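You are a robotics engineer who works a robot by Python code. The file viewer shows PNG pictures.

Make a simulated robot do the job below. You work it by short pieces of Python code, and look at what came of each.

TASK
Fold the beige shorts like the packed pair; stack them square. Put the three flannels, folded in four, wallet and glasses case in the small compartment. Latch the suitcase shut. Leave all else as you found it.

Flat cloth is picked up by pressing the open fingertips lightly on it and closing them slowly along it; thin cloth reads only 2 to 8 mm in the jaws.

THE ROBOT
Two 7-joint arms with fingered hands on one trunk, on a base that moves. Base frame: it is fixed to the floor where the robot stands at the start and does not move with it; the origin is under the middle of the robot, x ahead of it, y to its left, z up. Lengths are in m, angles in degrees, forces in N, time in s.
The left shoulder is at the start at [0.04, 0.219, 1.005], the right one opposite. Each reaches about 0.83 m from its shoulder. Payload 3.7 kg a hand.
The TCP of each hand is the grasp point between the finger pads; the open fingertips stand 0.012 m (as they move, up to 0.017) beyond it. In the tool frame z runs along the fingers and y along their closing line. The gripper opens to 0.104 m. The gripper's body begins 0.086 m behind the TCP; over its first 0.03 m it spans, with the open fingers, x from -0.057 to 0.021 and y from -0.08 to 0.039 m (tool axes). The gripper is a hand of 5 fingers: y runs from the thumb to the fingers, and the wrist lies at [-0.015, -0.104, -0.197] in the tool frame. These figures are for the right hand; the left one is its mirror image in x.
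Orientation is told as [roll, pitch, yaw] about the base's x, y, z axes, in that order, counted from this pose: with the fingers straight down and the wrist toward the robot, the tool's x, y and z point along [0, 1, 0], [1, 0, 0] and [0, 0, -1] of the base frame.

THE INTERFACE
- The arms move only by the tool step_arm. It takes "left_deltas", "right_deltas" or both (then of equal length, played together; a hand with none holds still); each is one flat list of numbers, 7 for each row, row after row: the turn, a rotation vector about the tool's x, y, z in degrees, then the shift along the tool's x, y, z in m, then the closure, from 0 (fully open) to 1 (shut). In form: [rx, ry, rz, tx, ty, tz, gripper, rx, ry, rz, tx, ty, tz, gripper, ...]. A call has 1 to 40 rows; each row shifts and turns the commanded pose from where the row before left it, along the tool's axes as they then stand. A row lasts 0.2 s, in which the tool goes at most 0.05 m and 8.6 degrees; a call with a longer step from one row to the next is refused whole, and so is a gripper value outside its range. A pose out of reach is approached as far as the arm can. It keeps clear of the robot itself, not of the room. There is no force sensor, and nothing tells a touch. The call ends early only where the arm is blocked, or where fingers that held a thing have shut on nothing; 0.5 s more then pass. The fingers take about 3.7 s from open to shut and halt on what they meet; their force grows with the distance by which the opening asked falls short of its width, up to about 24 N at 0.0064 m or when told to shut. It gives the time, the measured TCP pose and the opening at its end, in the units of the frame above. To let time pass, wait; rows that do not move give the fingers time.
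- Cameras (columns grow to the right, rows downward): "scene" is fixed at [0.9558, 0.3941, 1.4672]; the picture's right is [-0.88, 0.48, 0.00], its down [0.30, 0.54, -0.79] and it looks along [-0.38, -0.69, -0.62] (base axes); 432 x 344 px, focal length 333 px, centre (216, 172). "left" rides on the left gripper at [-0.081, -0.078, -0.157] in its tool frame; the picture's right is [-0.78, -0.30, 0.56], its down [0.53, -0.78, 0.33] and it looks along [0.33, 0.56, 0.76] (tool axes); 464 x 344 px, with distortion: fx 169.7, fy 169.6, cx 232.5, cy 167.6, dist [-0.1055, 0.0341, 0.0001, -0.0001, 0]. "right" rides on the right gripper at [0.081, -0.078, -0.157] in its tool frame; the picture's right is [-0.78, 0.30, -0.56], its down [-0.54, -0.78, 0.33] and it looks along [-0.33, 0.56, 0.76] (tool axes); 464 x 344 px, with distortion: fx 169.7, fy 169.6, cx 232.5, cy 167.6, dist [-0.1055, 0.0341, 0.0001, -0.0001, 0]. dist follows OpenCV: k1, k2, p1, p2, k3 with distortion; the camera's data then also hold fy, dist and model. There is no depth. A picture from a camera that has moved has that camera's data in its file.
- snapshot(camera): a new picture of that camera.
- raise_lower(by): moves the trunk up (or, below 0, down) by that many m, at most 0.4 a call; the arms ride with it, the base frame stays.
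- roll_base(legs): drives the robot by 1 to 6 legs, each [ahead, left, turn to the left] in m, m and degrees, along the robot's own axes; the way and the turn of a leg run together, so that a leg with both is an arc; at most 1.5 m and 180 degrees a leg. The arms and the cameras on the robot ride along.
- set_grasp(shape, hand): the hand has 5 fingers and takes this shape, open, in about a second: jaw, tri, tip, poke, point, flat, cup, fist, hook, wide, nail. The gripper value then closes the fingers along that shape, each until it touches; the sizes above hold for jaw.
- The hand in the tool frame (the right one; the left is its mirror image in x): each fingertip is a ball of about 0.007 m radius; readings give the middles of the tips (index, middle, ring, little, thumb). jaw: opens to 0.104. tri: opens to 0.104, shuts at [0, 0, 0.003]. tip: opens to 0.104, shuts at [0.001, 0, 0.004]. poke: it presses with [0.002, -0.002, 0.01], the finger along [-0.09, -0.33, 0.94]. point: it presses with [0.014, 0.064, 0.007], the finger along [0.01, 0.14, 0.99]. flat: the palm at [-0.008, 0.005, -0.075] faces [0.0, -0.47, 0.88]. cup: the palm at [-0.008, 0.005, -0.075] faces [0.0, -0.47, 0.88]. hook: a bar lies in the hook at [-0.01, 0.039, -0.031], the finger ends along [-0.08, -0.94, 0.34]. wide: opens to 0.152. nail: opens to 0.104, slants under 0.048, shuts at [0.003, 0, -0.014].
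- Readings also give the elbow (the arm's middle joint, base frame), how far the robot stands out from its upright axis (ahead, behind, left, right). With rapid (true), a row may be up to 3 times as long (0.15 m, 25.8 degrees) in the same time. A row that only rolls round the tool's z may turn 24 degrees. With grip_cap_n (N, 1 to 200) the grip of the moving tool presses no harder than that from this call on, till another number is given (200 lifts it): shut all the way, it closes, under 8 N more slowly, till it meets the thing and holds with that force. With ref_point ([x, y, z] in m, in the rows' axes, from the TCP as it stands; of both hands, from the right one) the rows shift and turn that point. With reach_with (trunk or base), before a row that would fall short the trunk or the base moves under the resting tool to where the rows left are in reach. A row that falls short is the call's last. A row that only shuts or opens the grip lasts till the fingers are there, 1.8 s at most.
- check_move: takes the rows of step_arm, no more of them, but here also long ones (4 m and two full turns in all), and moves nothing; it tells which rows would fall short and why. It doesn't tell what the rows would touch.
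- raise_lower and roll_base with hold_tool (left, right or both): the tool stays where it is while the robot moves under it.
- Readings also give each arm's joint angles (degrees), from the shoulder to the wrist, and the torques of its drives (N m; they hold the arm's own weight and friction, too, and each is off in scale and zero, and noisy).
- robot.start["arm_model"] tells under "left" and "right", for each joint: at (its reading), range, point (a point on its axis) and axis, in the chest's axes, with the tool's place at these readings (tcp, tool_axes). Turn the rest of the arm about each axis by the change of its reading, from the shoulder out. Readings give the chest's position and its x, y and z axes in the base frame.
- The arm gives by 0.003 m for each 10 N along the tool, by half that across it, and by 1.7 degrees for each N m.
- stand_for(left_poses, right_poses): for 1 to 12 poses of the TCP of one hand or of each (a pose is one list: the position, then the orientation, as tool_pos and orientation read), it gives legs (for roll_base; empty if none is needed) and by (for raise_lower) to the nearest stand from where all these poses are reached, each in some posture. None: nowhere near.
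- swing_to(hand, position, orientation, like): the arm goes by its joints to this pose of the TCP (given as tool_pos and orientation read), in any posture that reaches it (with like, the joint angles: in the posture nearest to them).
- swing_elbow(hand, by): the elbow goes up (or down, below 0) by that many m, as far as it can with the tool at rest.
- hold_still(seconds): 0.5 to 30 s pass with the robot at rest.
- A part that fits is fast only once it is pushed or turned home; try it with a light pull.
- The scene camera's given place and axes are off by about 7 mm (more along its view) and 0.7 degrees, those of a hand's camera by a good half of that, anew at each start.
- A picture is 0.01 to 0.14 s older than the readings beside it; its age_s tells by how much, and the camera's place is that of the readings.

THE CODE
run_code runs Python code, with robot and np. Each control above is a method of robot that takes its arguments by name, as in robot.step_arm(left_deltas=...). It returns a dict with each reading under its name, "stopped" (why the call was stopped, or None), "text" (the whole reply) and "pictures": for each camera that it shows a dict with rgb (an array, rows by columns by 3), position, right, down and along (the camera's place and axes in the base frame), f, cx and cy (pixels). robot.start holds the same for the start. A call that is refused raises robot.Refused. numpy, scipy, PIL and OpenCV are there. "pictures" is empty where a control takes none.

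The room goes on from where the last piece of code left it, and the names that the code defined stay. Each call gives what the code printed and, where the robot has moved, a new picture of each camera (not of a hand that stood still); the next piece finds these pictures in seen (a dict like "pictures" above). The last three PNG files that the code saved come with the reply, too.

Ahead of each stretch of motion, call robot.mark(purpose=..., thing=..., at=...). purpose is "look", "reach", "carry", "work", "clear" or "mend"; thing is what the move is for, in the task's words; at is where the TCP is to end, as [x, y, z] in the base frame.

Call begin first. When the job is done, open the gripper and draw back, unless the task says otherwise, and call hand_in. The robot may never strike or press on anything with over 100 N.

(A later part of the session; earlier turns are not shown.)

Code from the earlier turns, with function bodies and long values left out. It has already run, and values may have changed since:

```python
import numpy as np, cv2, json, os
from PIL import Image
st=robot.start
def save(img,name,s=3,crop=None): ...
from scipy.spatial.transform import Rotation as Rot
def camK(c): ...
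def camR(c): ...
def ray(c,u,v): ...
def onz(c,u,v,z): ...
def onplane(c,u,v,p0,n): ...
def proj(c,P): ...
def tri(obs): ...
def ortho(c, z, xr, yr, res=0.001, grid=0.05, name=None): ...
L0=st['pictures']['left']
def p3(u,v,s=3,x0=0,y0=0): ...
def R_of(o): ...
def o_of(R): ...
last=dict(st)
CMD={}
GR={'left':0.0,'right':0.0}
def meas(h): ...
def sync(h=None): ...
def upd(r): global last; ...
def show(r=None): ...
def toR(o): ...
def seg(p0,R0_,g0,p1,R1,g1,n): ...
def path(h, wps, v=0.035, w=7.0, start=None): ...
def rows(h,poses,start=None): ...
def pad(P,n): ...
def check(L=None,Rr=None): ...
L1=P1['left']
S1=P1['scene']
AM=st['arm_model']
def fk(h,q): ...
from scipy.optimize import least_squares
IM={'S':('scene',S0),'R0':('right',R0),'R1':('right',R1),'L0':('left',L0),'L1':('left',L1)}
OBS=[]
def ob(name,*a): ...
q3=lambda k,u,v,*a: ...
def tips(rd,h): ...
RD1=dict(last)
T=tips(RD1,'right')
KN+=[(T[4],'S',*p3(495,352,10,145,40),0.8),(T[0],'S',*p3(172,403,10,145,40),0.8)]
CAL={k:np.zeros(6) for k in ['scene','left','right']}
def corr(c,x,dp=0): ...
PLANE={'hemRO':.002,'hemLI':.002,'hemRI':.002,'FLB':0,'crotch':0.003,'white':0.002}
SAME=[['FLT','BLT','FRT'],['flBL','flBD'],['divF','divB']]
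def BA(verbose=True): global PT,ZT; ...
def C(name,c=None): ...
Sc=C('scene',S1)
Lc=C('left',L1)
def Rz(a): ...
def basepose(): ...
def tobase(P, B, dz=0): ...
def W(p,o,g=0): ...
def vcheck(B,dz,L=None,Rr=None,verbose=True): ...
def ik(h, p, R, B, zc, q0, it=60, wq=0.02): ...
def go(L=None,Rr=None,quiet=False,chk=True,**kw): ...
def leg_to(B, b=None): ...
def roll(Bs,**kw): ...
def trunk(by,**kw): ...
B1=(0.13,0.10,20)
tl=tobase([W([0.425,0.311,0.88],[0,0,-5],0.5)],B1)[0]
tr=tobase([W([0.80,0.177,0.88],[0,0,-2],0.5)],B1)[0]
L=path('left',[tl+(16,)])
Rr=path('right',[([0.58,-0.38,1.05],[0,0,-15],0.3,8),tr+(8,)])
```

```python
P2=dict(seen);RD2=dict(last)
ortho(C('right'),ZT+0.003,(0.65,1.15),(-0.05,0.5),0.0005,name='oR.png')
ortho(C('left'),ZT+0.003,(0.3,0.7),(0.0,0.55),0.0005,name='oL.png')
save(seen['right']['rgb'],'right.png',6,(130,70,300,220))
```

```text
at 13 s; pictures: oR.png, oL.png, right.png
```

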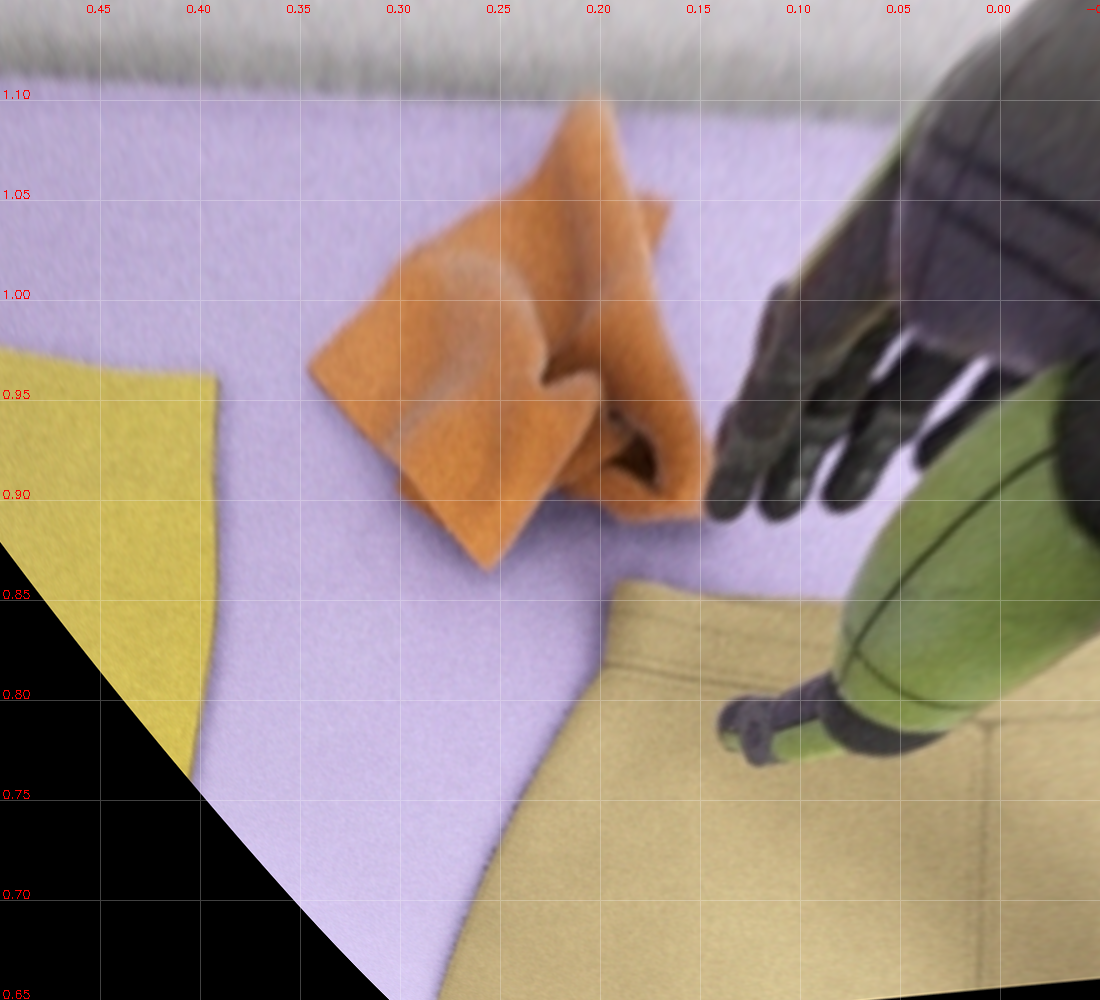

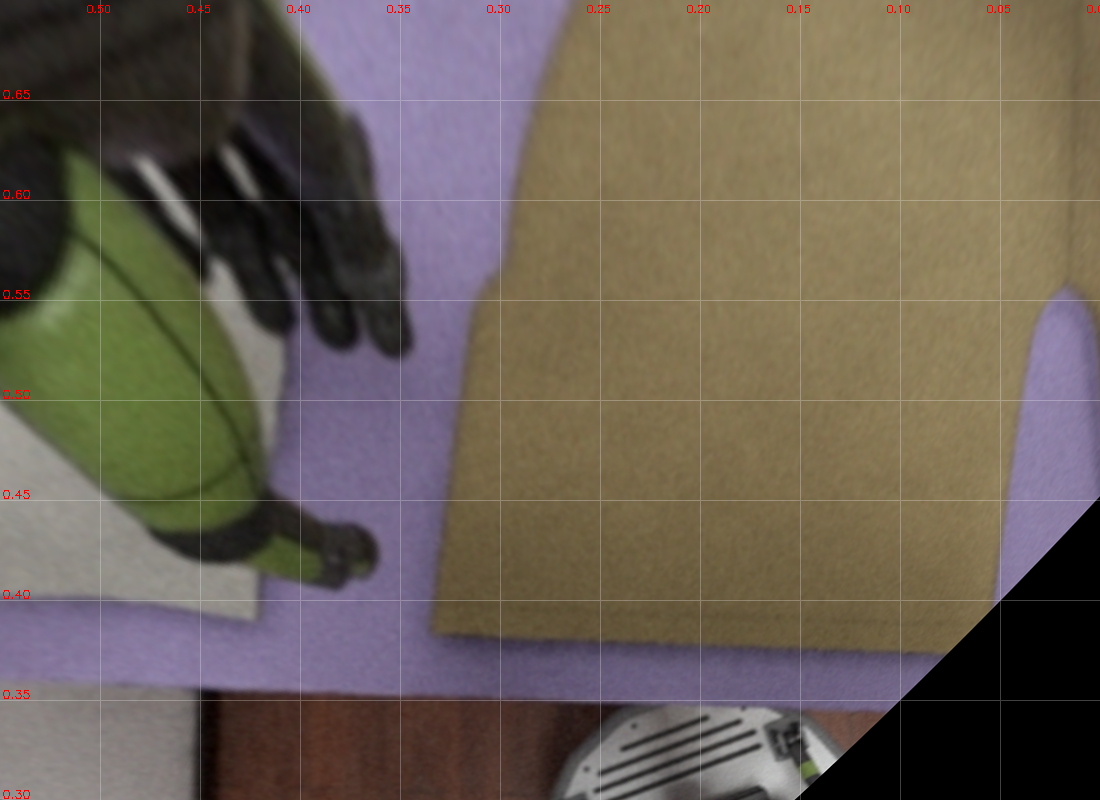

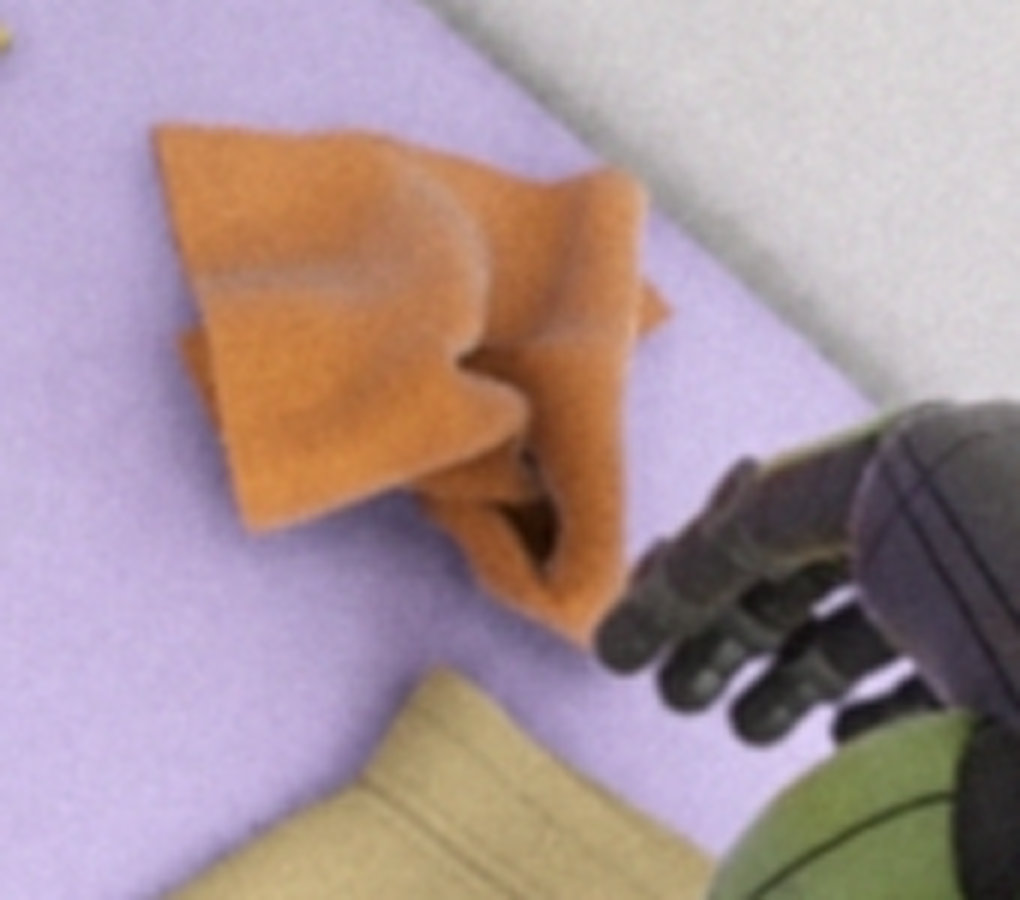

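```python
robot.mark(purpose='reach',thing='the beige shorts',at=[0.428,0.313,0.778])
L=path('left',[([0.428,0.313,0.80],[0,0,-5],0.5,3),([0.428,0.313,0.785],None,0.5,2)])
Rr=path('right',[([0.806,0.178,0.80],[0,0,-2],0.5,3),([0.806,0.178,0.785],None,0.5,2)])
go(L,Rr)
L=path('left',[([0.428,0.313,0.778],None,0.5,2)])
Rr=path('right',[([0.806,0.178,0.778],None,0.5,2)])
go(L,Rr)
```

```text
t 13.9 stopped: None
left [0.4284 0.3129 0.7851] [-0.1, 0.0, -4.8] w 0.0512 q [62.1, 47.5, -91.1, 136.7, 26.7, -74.2, 69.9] elb [0.2051, 0.603, 0.9992]
right [0.8064 0.1782 0.7849] [0.0, 0.0, -2.0] w 0.0521 q [56.0, 15.5, -47.9, 65.5, 16.2, -78.9, 55.7] elb [0.515, -0.0589, 0.944]
base [0.1294, 0.1054, 20.4] chest [0.1316, 0.1084, 1.1059] [-0.343, 0.128]
left err [ 0.0004 -0.0001  0.0001] tips [[-0.0058, 0.0311, 0.0041], [0.012, 0.0332, 0.0039], [0.027, 0.0338, -0.0003], [0.0432, 0.035, -0.0124], [0.0002, -0.0334, 0.003]] tq [10.0, 2.25, 5.31, 3.49, -0.65, 0.37, 0.15]
right err [ 0.0004  0.0002 -0.0001] tips [[0.006, 0.033, 0.0048], [-0.0109, 0.0328, 0.0042], [-0.0272, 0.0329, 0.0003], [-0.0434, 0.0355, -0.0122], [-0.0008, -0.0341, 0.0027]] tq [17.71, 0.13, 3.5, 4.62, -0.73, 0.46, 0.06]
t 14.8 stopped: None
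left [0.4279 0.3129 0.7784] [-0.1, 0.0, -4.8] w 0.0512 q [61.0, 47.5, -91.5, 136.1, 25.3, -73.5, 70.0] elb [0.2029, 0.6027, 0.995]
right [0.8058 0.1783 0.7783] [0.0, -0.1, -2.0] w 0.0521 q [55.5, 15.3, -48.0, 65.0, 15.8, -78.1, 55.9] elb [0.5129, -0.059, 0.9418]
base [0.1294, 0.1054, 20.4] chest [0.1314, 0.1084, 1.1059] [-0.343, 0.128]
left err [-0.0001 -0.0001  0.0004] tips [[-0.0058, 0.0311, 0.0041], [0.012, 0.0332, 0.0039], [0.027, 0.0338, -0.0003], [0.0432, 0.035, -0.0124], [0.0002, -0.0334, 0.003]] tq [9.8, 1.09, 4.7, 3.12, -0.69, 0.25, 0.06]
right err [-0.0002  0.0003  0.0003] tips [[0.006, 0.033, 0.0048], [-0.0109, 0.0328, 0.0042], [-0.0272, 0.0329, 0.0003], [-0.0434, 0.0355, -0.0122], [-0.0008, -0.0341, 0.0027]] tq [17.47, 0.29, 3.54, 4.23, -0.62, 0.54, -0.01]
at 15 s; pictures: scene, right, left
```

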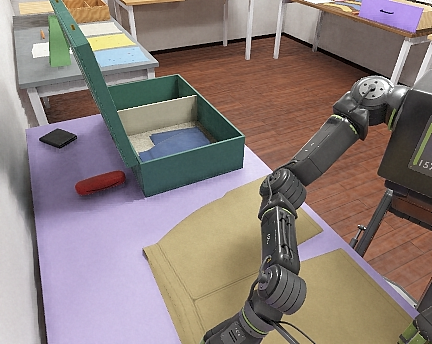

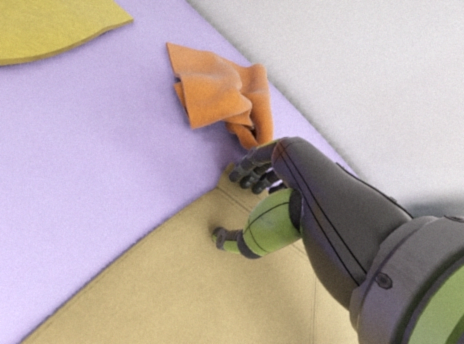

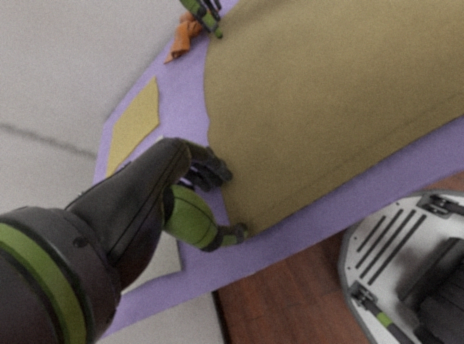

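```python
P3=dict(seen);RD3=dict(last)
L=path('left',[([0.428,0.313,0.774],None,0.5,1)])
Rr=path('right',[([0.806,0.178,0.774],None,0.5,1)])
r=go(L,Rr)
```

```text
t 15.5 stopped: None
left [0.4287 0.3125 0.7768] [-0.1, -0.3, -4.7] w 0.0515 q [60.7, 47.4, -91.6, 135.8, 24.7, -73.2, 70.0] elb [0.203, 0.6022, 0.9929]
right [0.8061 0.1782 0.7762] [0.0, -0.3, -2.0] w 0.0525 q [55.3, 15.2, -48.0, 64.7, 15.5, -77.5, 56.1] elb [0.5131, -0.0589, 0.9411]
base [0.1294, 0.1055, 20.4] chest [0.1304, 0.1085, 1.1056] [-0.343, 0.128]
left err [ 0.0007 -0.0005  0.0028] tips [[-0.0058, 0.0311, 0.0041], [0.012, 0.0332, 0.0039], [0.027, 0.0338, -0.0003], [0.0432, 0.035, -0.0124], [0.0, -0.0339, 0.0027]] tq [7.86, 1.97, 3.0, 2.0, -0.18, 0.43, 0.06]
right err [0.0001 0.0002 0.0022] tips [[0.006, 0.033, 0.0048], [-0.0109, 0.0328, 0.0042], [-0.0272, 0.0329, 0.0003], [-0.0434, 0.0355, -0.0122], [-0.0008, -0.0341, 0.0027]] tq [15.4, -0.47, 2.29, 3.27, -0.23, 0.26, 0.04]
at 15 s; pictures: scene
```

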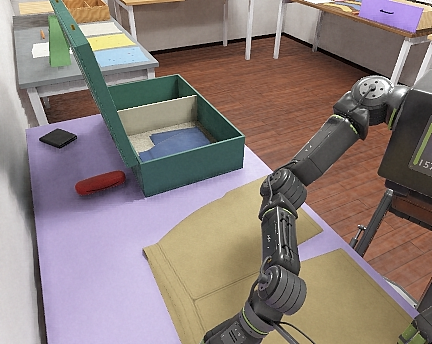

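```python
robot.mark(purpose='work',thing='the beige shorts',at=[0.446,0.311,0.775])
L=path('left',[([0.446,0.3115,0.7745],None,1.0,12),(None,None,1.0,2)])
Rr=path('right',[([0.788,0.1785,0.7745],None,1.0,12),(None,None,1.0,2)])
r=go(L,Rr)
def snap(*names):
    out={}
    for n in names: out[n]=robot.snapshot(camera=n)['pictures'][n]
    return out
s=snap('left','right')
save(s['left']['rgb'],'left.png',6,(150,110,320,270));save(s['right']['rgb'],'right.png',6,(150,110,320,270))
```

```text
t 18.8 stopped: None
left [0.4462 0.3111 0.7767] [-0.2, -0.2, -4.7] w 0.0096 q [61.5, 45.4, -90.6, 132.5, 26.8, -72.3, 68.8] elb [0.214, 0.597, 0.9931]
right [0.7884 0.1789 0.7764] [0.1, -0.3, -2.0] w 0.0069 q [53.2, 16.3, -48.1, 70.1, 14.7, -80.5, 57.8] elb [0.508, -0.0658, 0.932]
base [0.1294, 0.1055, 20.4] chest [0.1303, 0.1085, 1.1056] [-0.343, 0.128]
left err [ 0.0002 -0.0004  0.0022] tips [[-0.0077, 0.0122, 0.004], [0.0095, 0.0117, 0.0031], [0.0272, 0.0087, -0.0003], [0.0426, 0.0099, -0.012], [-0.0031, -0.0033, 0.0004]] tq [8.71, 1.39, 3.59, 1.87, -0.35, 0.29, 0.05]
right err [0.0004 0.0004 0.0019] tips [[0.0069, 0.0132, 0.0051], [-0.011, 0.0101, 0.0031], [-0.0272, 0.0084, -0.0007], [-0.043, 0.0102, -0.0123], [0.0002, 0.0043, -0.0018]] tq [14.24, 0.48, 2.63, 3.36, -0.12, -0.05, -0.05]
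at 19 s; pictures: scene, right, left, left.png, right.png
```

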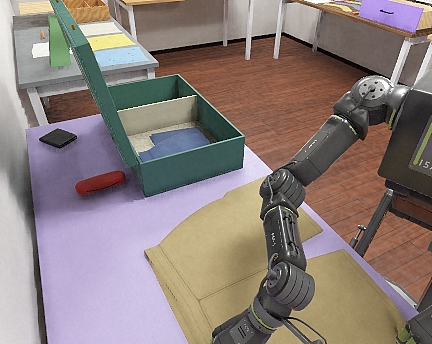

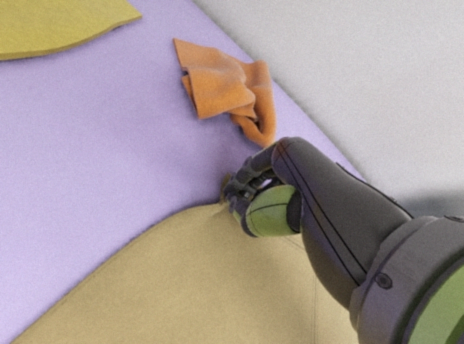

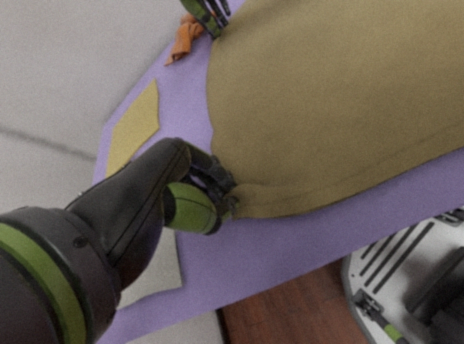

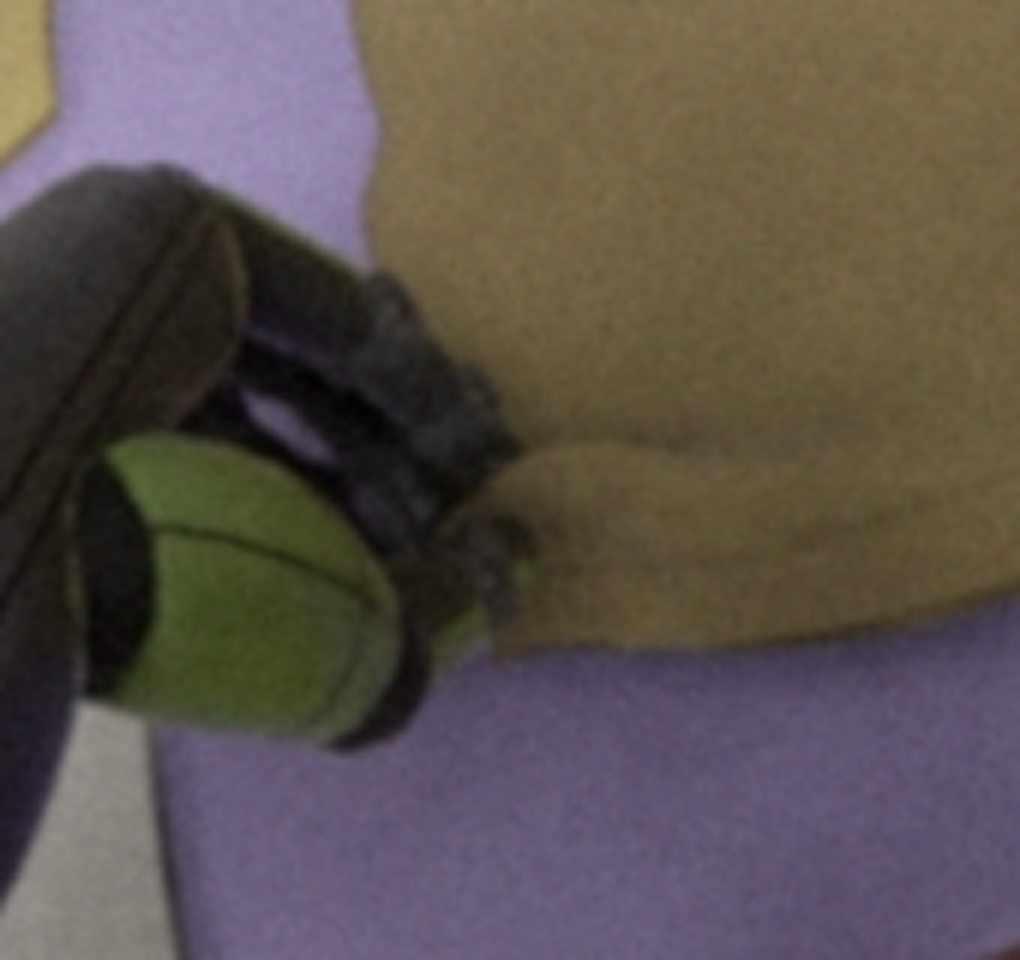

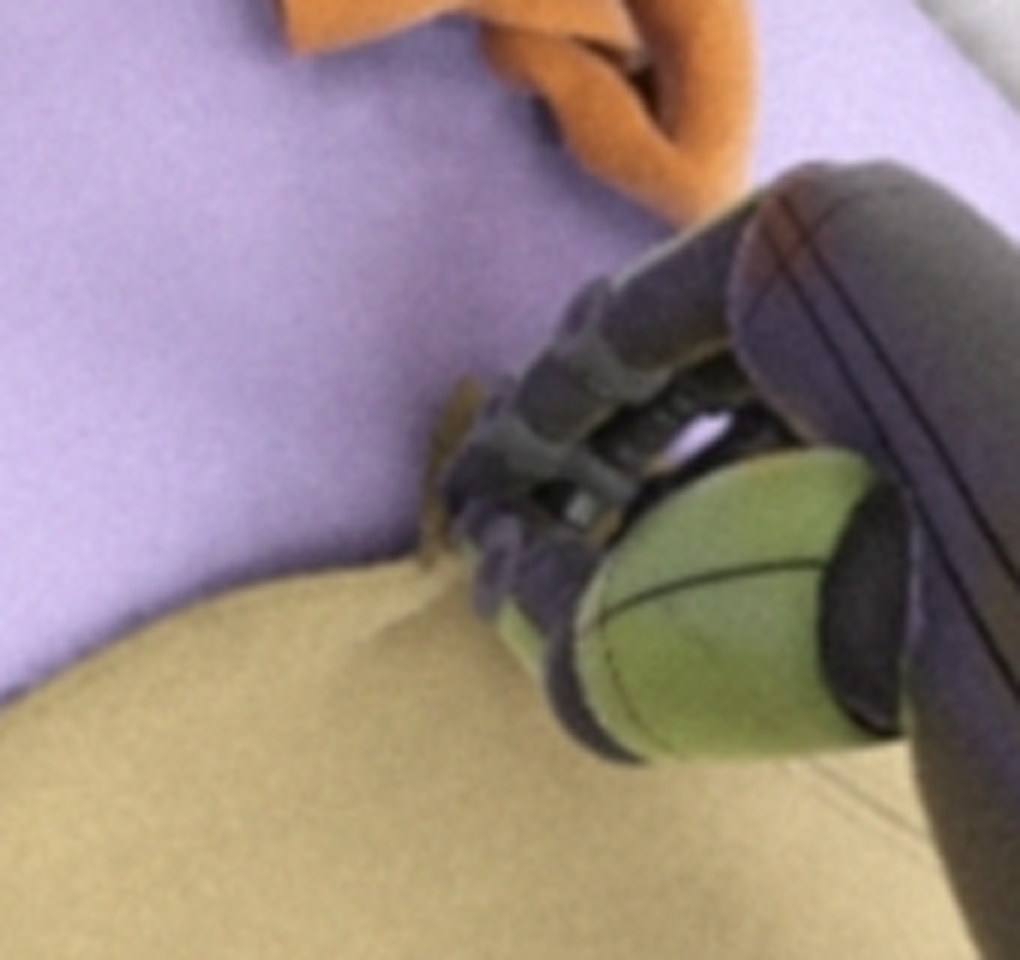

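```python
robot.mark(purpose='work',thing='the beige shorts',at=[0.445,0.19,0.95])
L=path('left',[([0.446,0.297,0.81],None,1,3),([0.445,0.19,0.955],[0,0,-7],1,7)])
Rr=path('right',[([0.788,0.168,0.80],None,1,3),([0.785,0.105,0.885],[0,0,-7],1,7)])
r=go(L,Rr)
```

```text
t 22.0 stopped: None
left [0.4449 0.189  0.9546] [0.3, 0.1, -7.2] w 0.0056 q [86.4, 16.9, -76.3, 133.9, 58.7, -99.2, 82.7] elb [0.356, 0.503, 1.093]
right [0.7847 0.1055 0.8841] [-0.2, 0.0, -7.2] w 0.0026 q [57.9, 26.4, -42.0, 86.0, 21.7, -97.6, 56.2] elb [0.5251, -0.118, 0.966]
base [0.1294, 0.1054, 20.4] chest [0.1322, 0.1075, 1.1068] [-0.343, 0.128]
left err [-0.0001 -0.001  -0.0004] tips [[-0.0077, 0.0122, 0.004], [0.0097, 0.0105, 0.0033], [0.0272, 0.005, 0.0], [0.0422, 0.0083, -0.0123], [-0.0033, -0.0034, 0.001]] tq [11.7, 0.22, 5.48, -0.29, -0.83, 0.22, 0.01]
right err [-0.0003  0.0005 -0.0009] tips [[0.009, 0.0115, 0.0033], [-0.0114, 0.0088, 0.003], [-0.0275, 0.0045, 0.0005], [-0.0424, 0.0066, -0.0123], [0.0015, 0.0043, -0.0008]] tq [16.92, 1.19, 4.36, 3.84, -0.86, 0.58, 0.06]
at 22 s; pictures: scene, right, left
```

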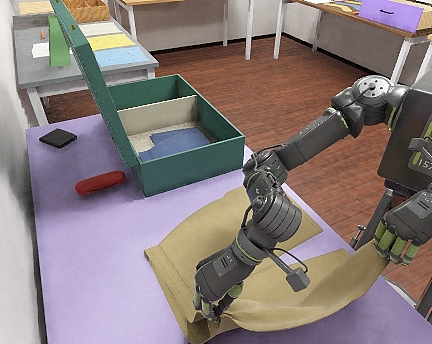

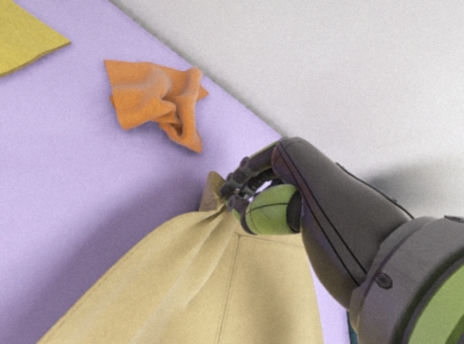

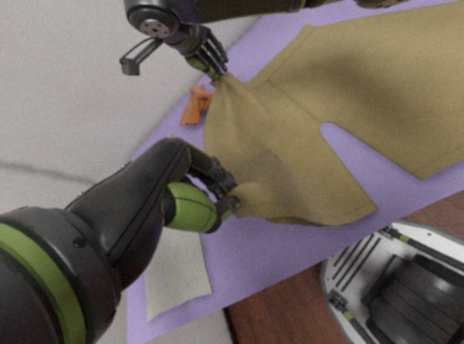

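```python
save(seen['scene']['rgb'],'a.png',4,(130,150,432,344));save(seen['left']['rgb'],'left.png',4,(150,0,464,260));save(seen['right']['rgb'],'right.png',4,(30,100,360,344))
```

```text
at 22 s; pictures: a.png, left.png, right.png
```

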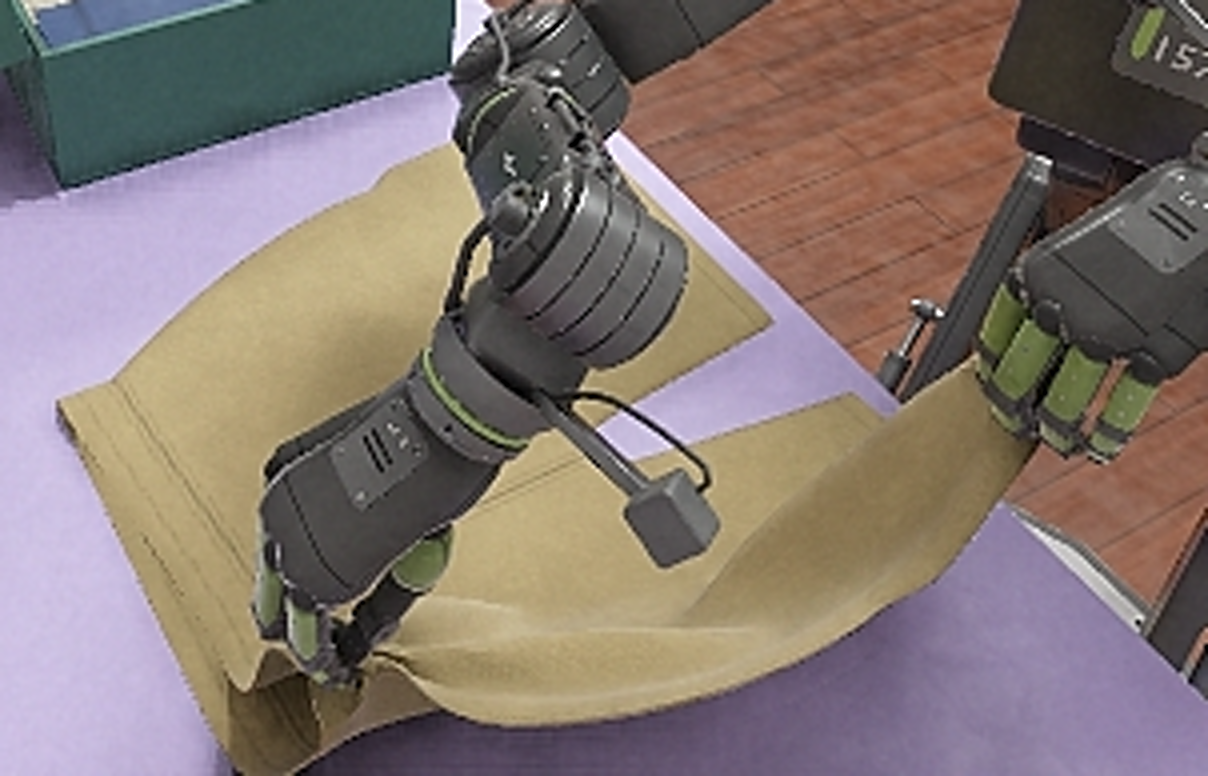

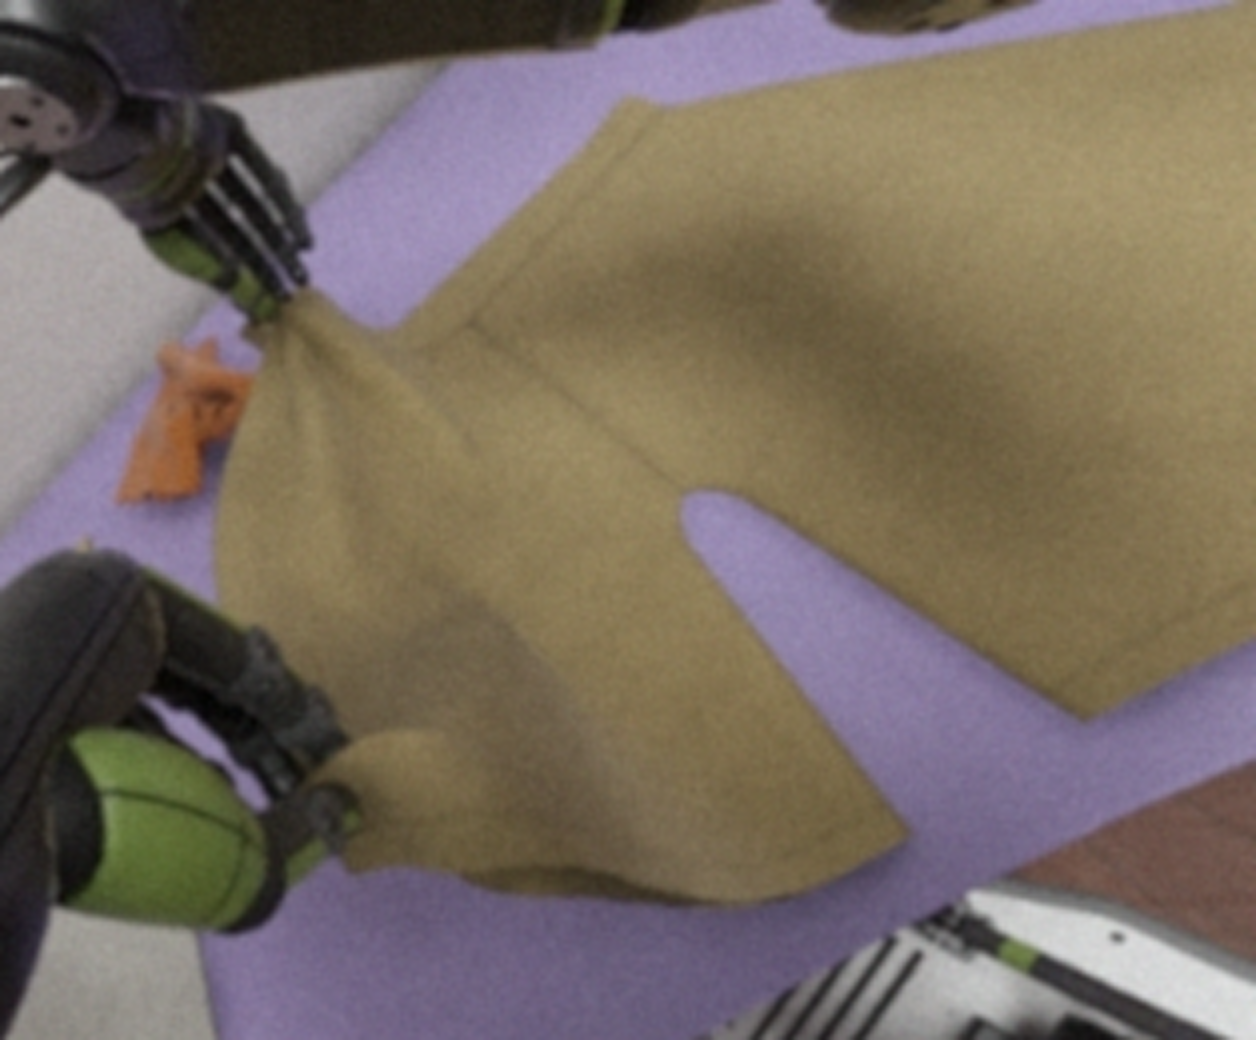

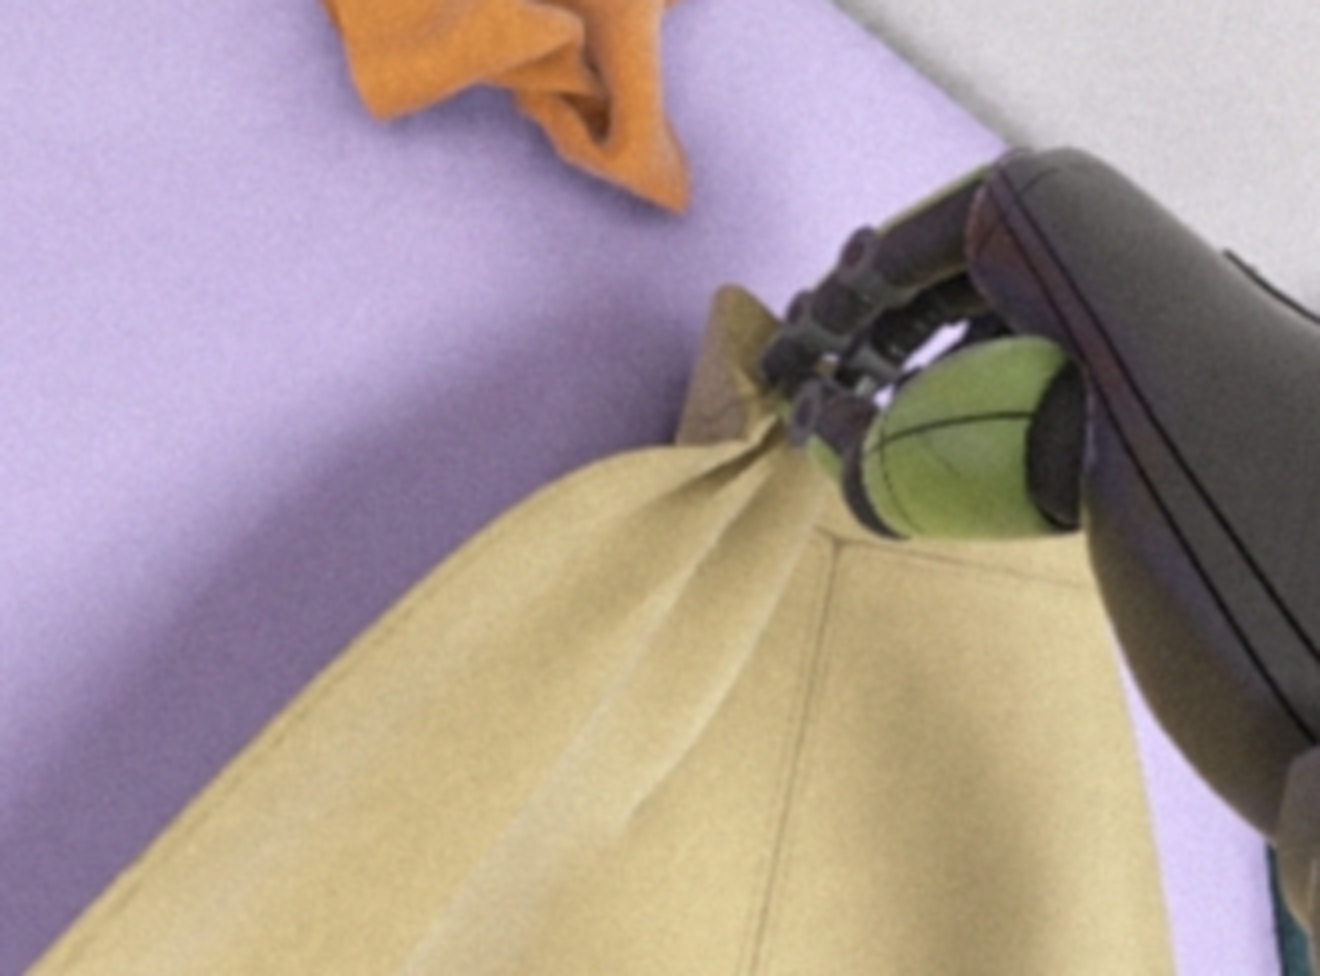

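```python
B2=(0.17,-0.345,42)
def carried(h,B):
    b=basepose(); Rm=Rz(B[2]-b[2]); p,R=CMD[h]
    return Rm@(p-np.array([b[0],b[1],0]))+np.array([B[0],B[1],0]),Rm@R,GR[h]
cl,cr=carried('left',B2),carried('right',B2); print(cl[0],o_of(cl[1]),cr[0],o_of(cr[1]))
t=vcheck(B2,0,[cl,W([0.425,-0.25,0.85],[15,0,5],1),W([0.422,-0.285,0.795],[20,0,3],1)],[cr,W([0.775,-0.15,0.84],[25,0,5],1),W([0.775,-0.18,0.80],[35,0,0],1)])
if 'every row' in t:
    robot.mark(purpose='work',thing='the beige shorts',at=[float(x) for x in cl[0]])
    r=upd(robot.swing_elbow(hand='right',by=0.14)); show(r)
    if r['right_elbow'][2]>1.04: roll(B2)
```

```text
[ 0.4323 -0.1502  0.955 ] [ 0.   0.  14.6] [ 0.7797 -0.104   0.885 ] [ 0.   0.  14.6]
(0.17, -0.345, 42) 0 left hand would fall short: row 3 (row 3: the arm would meet the robot's body; short by 0.057 m and 5.0 degrees; the last pose is in reach with the trunk moved by 0.1 m; with reach_with the robot looks for a place from which the rows are in reach)
at 22 s; pictures: scene
```

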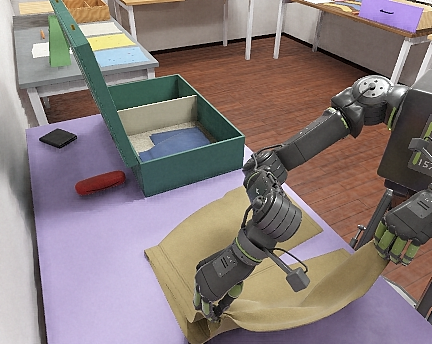

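```python
for B in [(0.17,-0.345,42),(0.15,-0.33,38),(0.14,-0.33,36),(0.16,-0.37,42)]:
    cl,cr=carried('left',B),carried('right',B); print(cl[0],cr[0])
    for ol in ([0,0,3],[10,0,0],[15,0,-10],[15,10,0]):
        print(ol,end=' ');vcheck(B,0,[cl,W([0.425,-0.25,0.85],ol,1),W([0.422,-0.285,0.795],ol,1)],[cr,W([0.775,-0.15,0.84],[25,0,5],1),W([0.775,-0.18,0.80],[35,0,0],1)])
```

```text
[ 0.4323 -0.1502  0.955 ] [ 0.7797 -0.104   0.885 ]
[0, 0, 3] (0.17, -0.345, 42) 0 every row is in reach
[10, 0, 0] (0.17, -0.345, 42) 0 left hand would fall short: row 3 (row 3: the arm would meet the robot's body; short by 0.016 m and 0.0 degrees; the last pose is in reach with the trunk moved by 0.1 m; with reach_with the robot looks for a place from which the rows are in reach)
[15, 0, -10] (0.17, -0.345, 42) 0 left hand would fall short: row 3 (row 3: the arm would meet the robot's body; short by 0.022 m and 0.0 degrees; the last pose is in reach with the trunk moved by 0.1 m; with reach_with the robot looks for a place from which the rows are in reach)
[15, 10, 0] (0.17, -0.345, 42) 0 every row is in reach
[ 0.4252 -0.1539  0.955 ] [ 0.775  -0.1321  0.885 ]
[0, 0, 3] (0.15, -0.33, 38) 0 every row is in reach
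[10, 0, 0] (0.15, -0.33, 38) 0 every row is in reach
[15, 0, -10] (0.15, -0.33, 38) 0 every row is in reach
[15, 10, 0] (0.15, -0.33, 38) 0 every row is in reach
[ 0.4212 -0.1636  0.955 ] [ 0.7716 -0.1541  0.885 ]
[0, 0, 3] (0.14, -0.33, 36) 0 every row is in reach
[10, 0, 0] (0.14, -0.33, 36) 0 every row is in reach
[15, 0, -10] (0.14, -0.33, 36) 0 every row is in reach
[15, 10, 0] (0.14, -0.33, 36) 0 every row is in reach
[ 0.4223 -0.1752  0.955 ] [ 0.7697 -0.129   0.885 ]
[0, 0, 3] (0.16, -0.37, 42) 0 every row is in reach
[10, 0, 0] (0.16, -0.37, 42) 0 every row is in reach
[15, 0, -10] (0.16, -0.37, 42) 0 every row is in reach
[15, 10, 0] (0.16, -0.37, 42) 0 every row is in reach
at 22 s; pictures: scene
```

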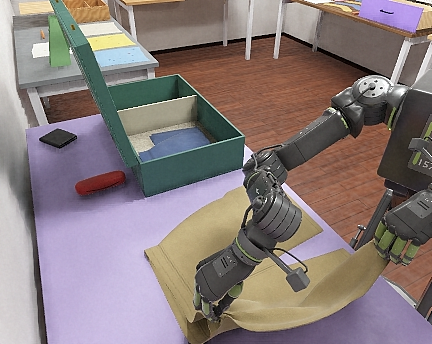

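```python
B2=(0.163,-0.345,42)
cl=carried('left',B2)
robot.mark(purpose='work',thing='the beige shorts',at=[float(x) for x in cl[0]])
r=upd(robot.swing_elbow(hand='right',by=0.14)); show(r)
if r['right_elbow'][2]>1.04: roll(B2)
```

```text
t 23.9 stopped: None
left [0.4445 0.1895 0.9548] [0.3, 0.1, -7.2] w 0.0056 q [86.5, 17.0, -76.1, 134.0, 58.9, -99.3, 82.6] elb [0.355, 0.5029, 1.092]
right [0.7844 0.1048 0.885 ] [0.0, 0.0, -7.0] w 0.0026 q [90.1, 37.9, -94.3, 86.3, 53.6, -78.0, 80.9] elb [0.5508, -0.162, 1.105]
base [0.1294, 0.1055, 20.4] chest [0.1322, 0.1073, 1.1057] [-0.343, 0.128]
t 27.9 stopped: stopped in leg 1: the held thing left the tool; the commanded pose is now the measured one
left [ 0.4243 -0.1475  0.9551] [0.0, 0.1, 14.5] w 0.0056 q [86.4, 17.1, -76.0, 134.0, 59.0, -99.2, 82.6] elb [0.2249, 0.112, 1.092]
right [ 0.7713 -0.1001  0.8846] [0.0, 0.0, 14.7] w 0.0 q [90.0, 37.9, -94.1, 86.3, 53.5, -78.0, 80.8] elb [0.6529, -0.434, 1.105]
base [0.1602, -0.34, 42.4] chest [0.1644, -0.3387, 1.1058] [-0.344, 0.128]
at 28 s; pictures: scene, right, left
```

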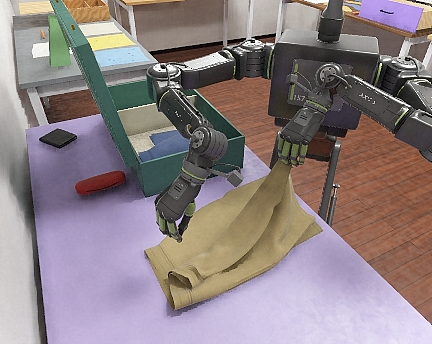

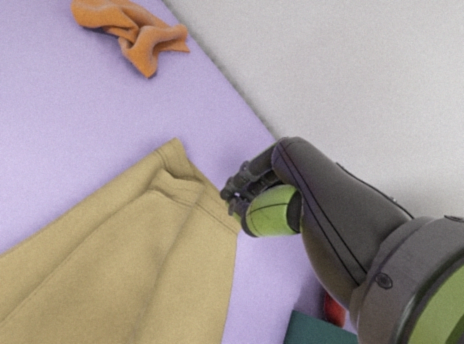

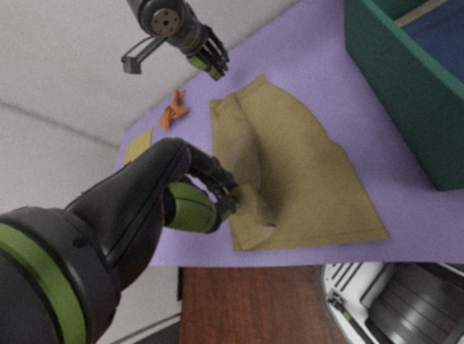

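```python
P4=dict(seen)
save(seen['scene']['rgb'],'a.png',6,(130,150,340,330));save(seen['right']['rgb'],'right.png',5,(60,110,280,300))
a=ortho(C('scene'),ZT+0.01,(0.3,0.95),(-0.4,0.15),0.0008);b=ortho(C('right'),ZT+0.01,(0.3,0.95),(-0.4,0.15),0.0008)
Image.fromarray(np.hstack([a,b])).save('o.png')
```

```text
at 28 s; pictures: a.png, right.png, o.png
```

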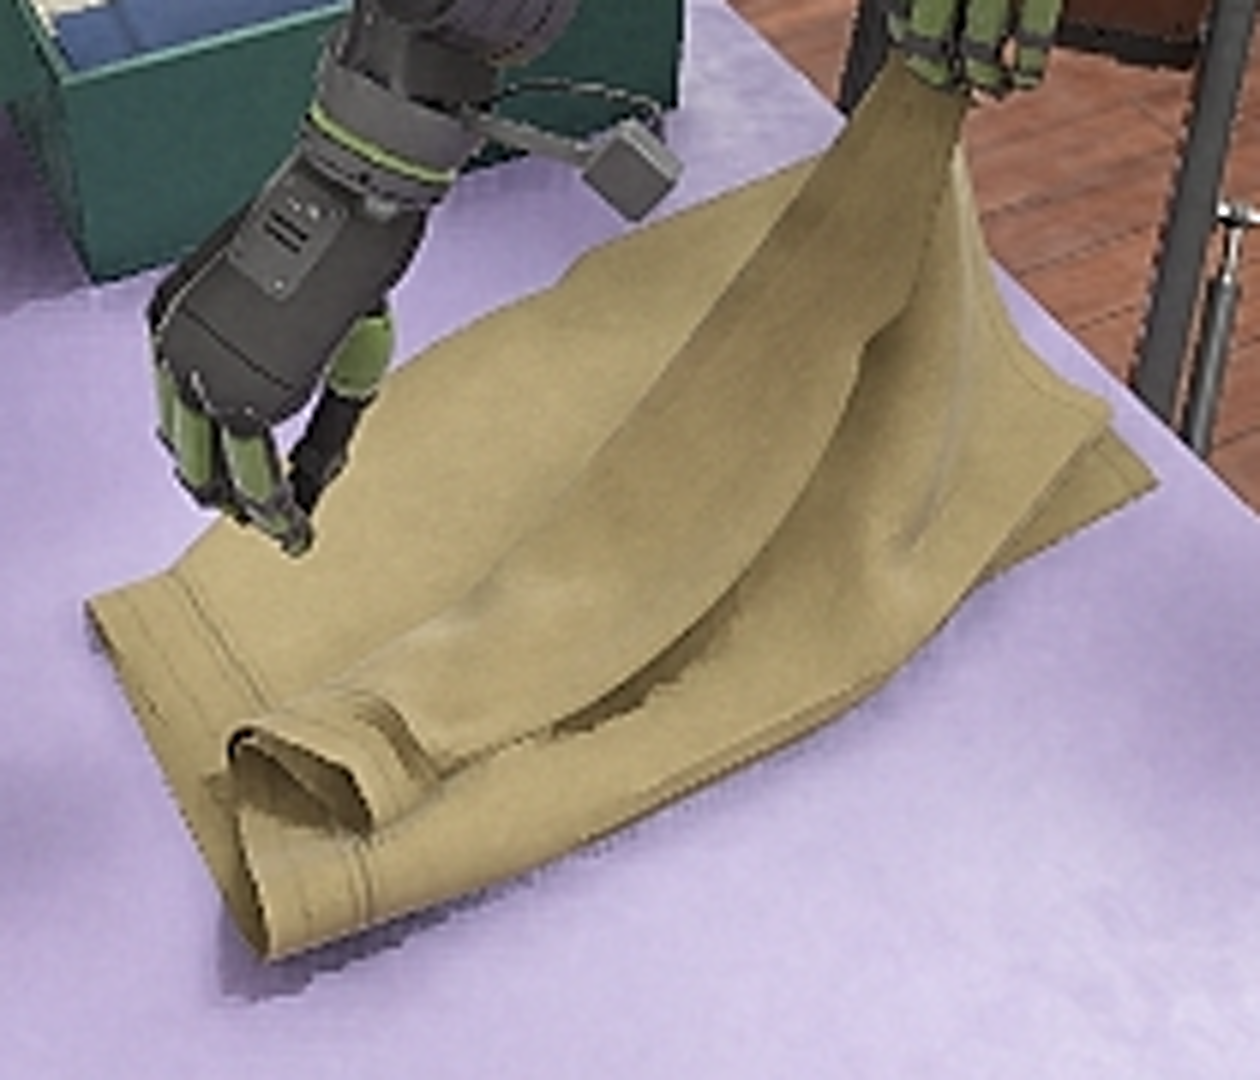

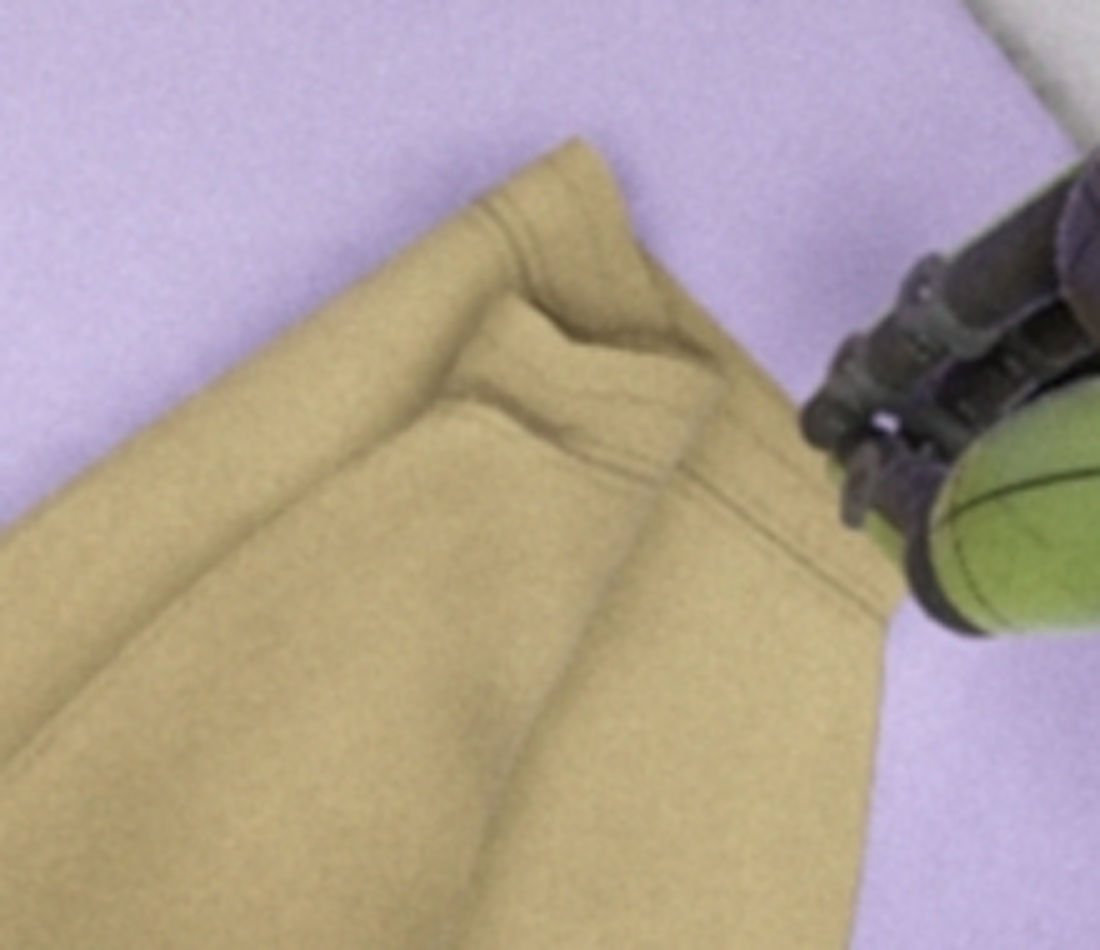

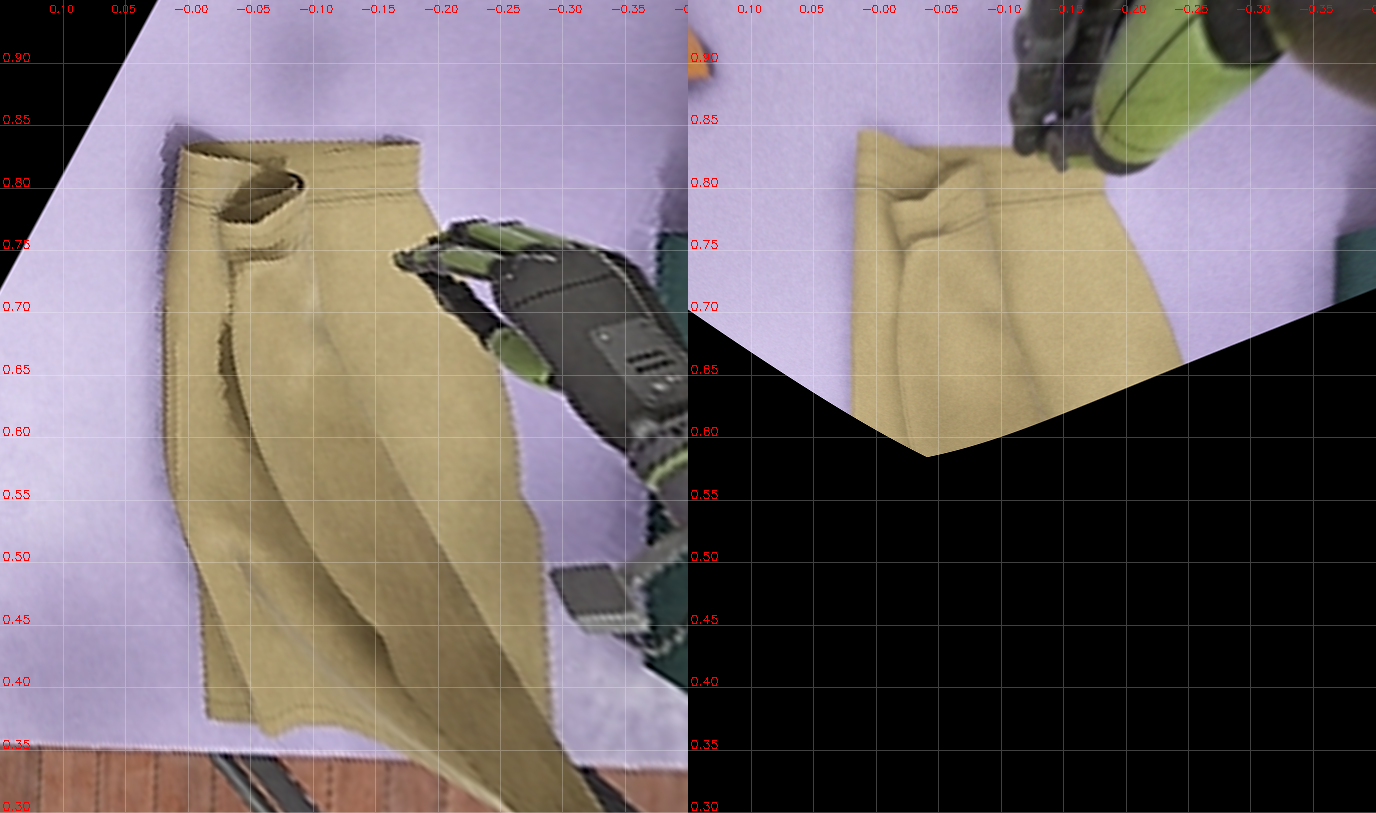

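```python
Sc=C('scene');Rc=C('right');Lc=C('left')
sp=lambda u,v:(Sc,*p3(u,v,6,130,150)); rp=lambda u,v:(Rc,*p3(u,v,5,60,110))
for n,a,b in [('foldcorner',(270,958),(582,140)),('fold band line',(365,915),(480,203)),('arch right',(235,738),(722,375)),('kinkA',(355,778),(520,292)),('kinkB',(355,778),(570,342)),('seam top',(370,830),(515,292)),('seam band',(440,775),(440,400)),('arch band',(385,700),(490,400)),('arch band R',(320,690),(670,475))]:
    print(n,tri([sp(*a),rp(*b)]))
save(seen['left']['rgb'],'left.png',7,(180,60,330,260))
```

```text
foldcorner (array([0.8349, 0.0106, 0.7904]), [0.0022, 0.0022])
fold band line (array([0.7959, 0.0124, 0.7885]), [0.0001, 0.0001])
arch right (array([ 0.8099, -0.0769,  0.7954]), [0.0003, 0.0003])
kinkA (array([ 0.7779, -0.0215,  0.8148]), [0.0048, 0.0048])
kinkB (array([ 0.7784, -0.0357,  0.8008]), [0.0017, 0.0017])
seam top (array([ 0.7809, -0.0151,  0.7948]), [0.0005, 0.0005])
seam band (array([ 0.7453, -0.0245,  0.7928]), [0.0004, 0.0004])
arch band (array([ 0.7523, -0.0396,  0.8227]), [0.0085, 0.0085])
arch band R (array([ 0.7723, -0.0833,  0.7961]), [0.0024, 0.0024])
at 28 s; pictures: left.png
```

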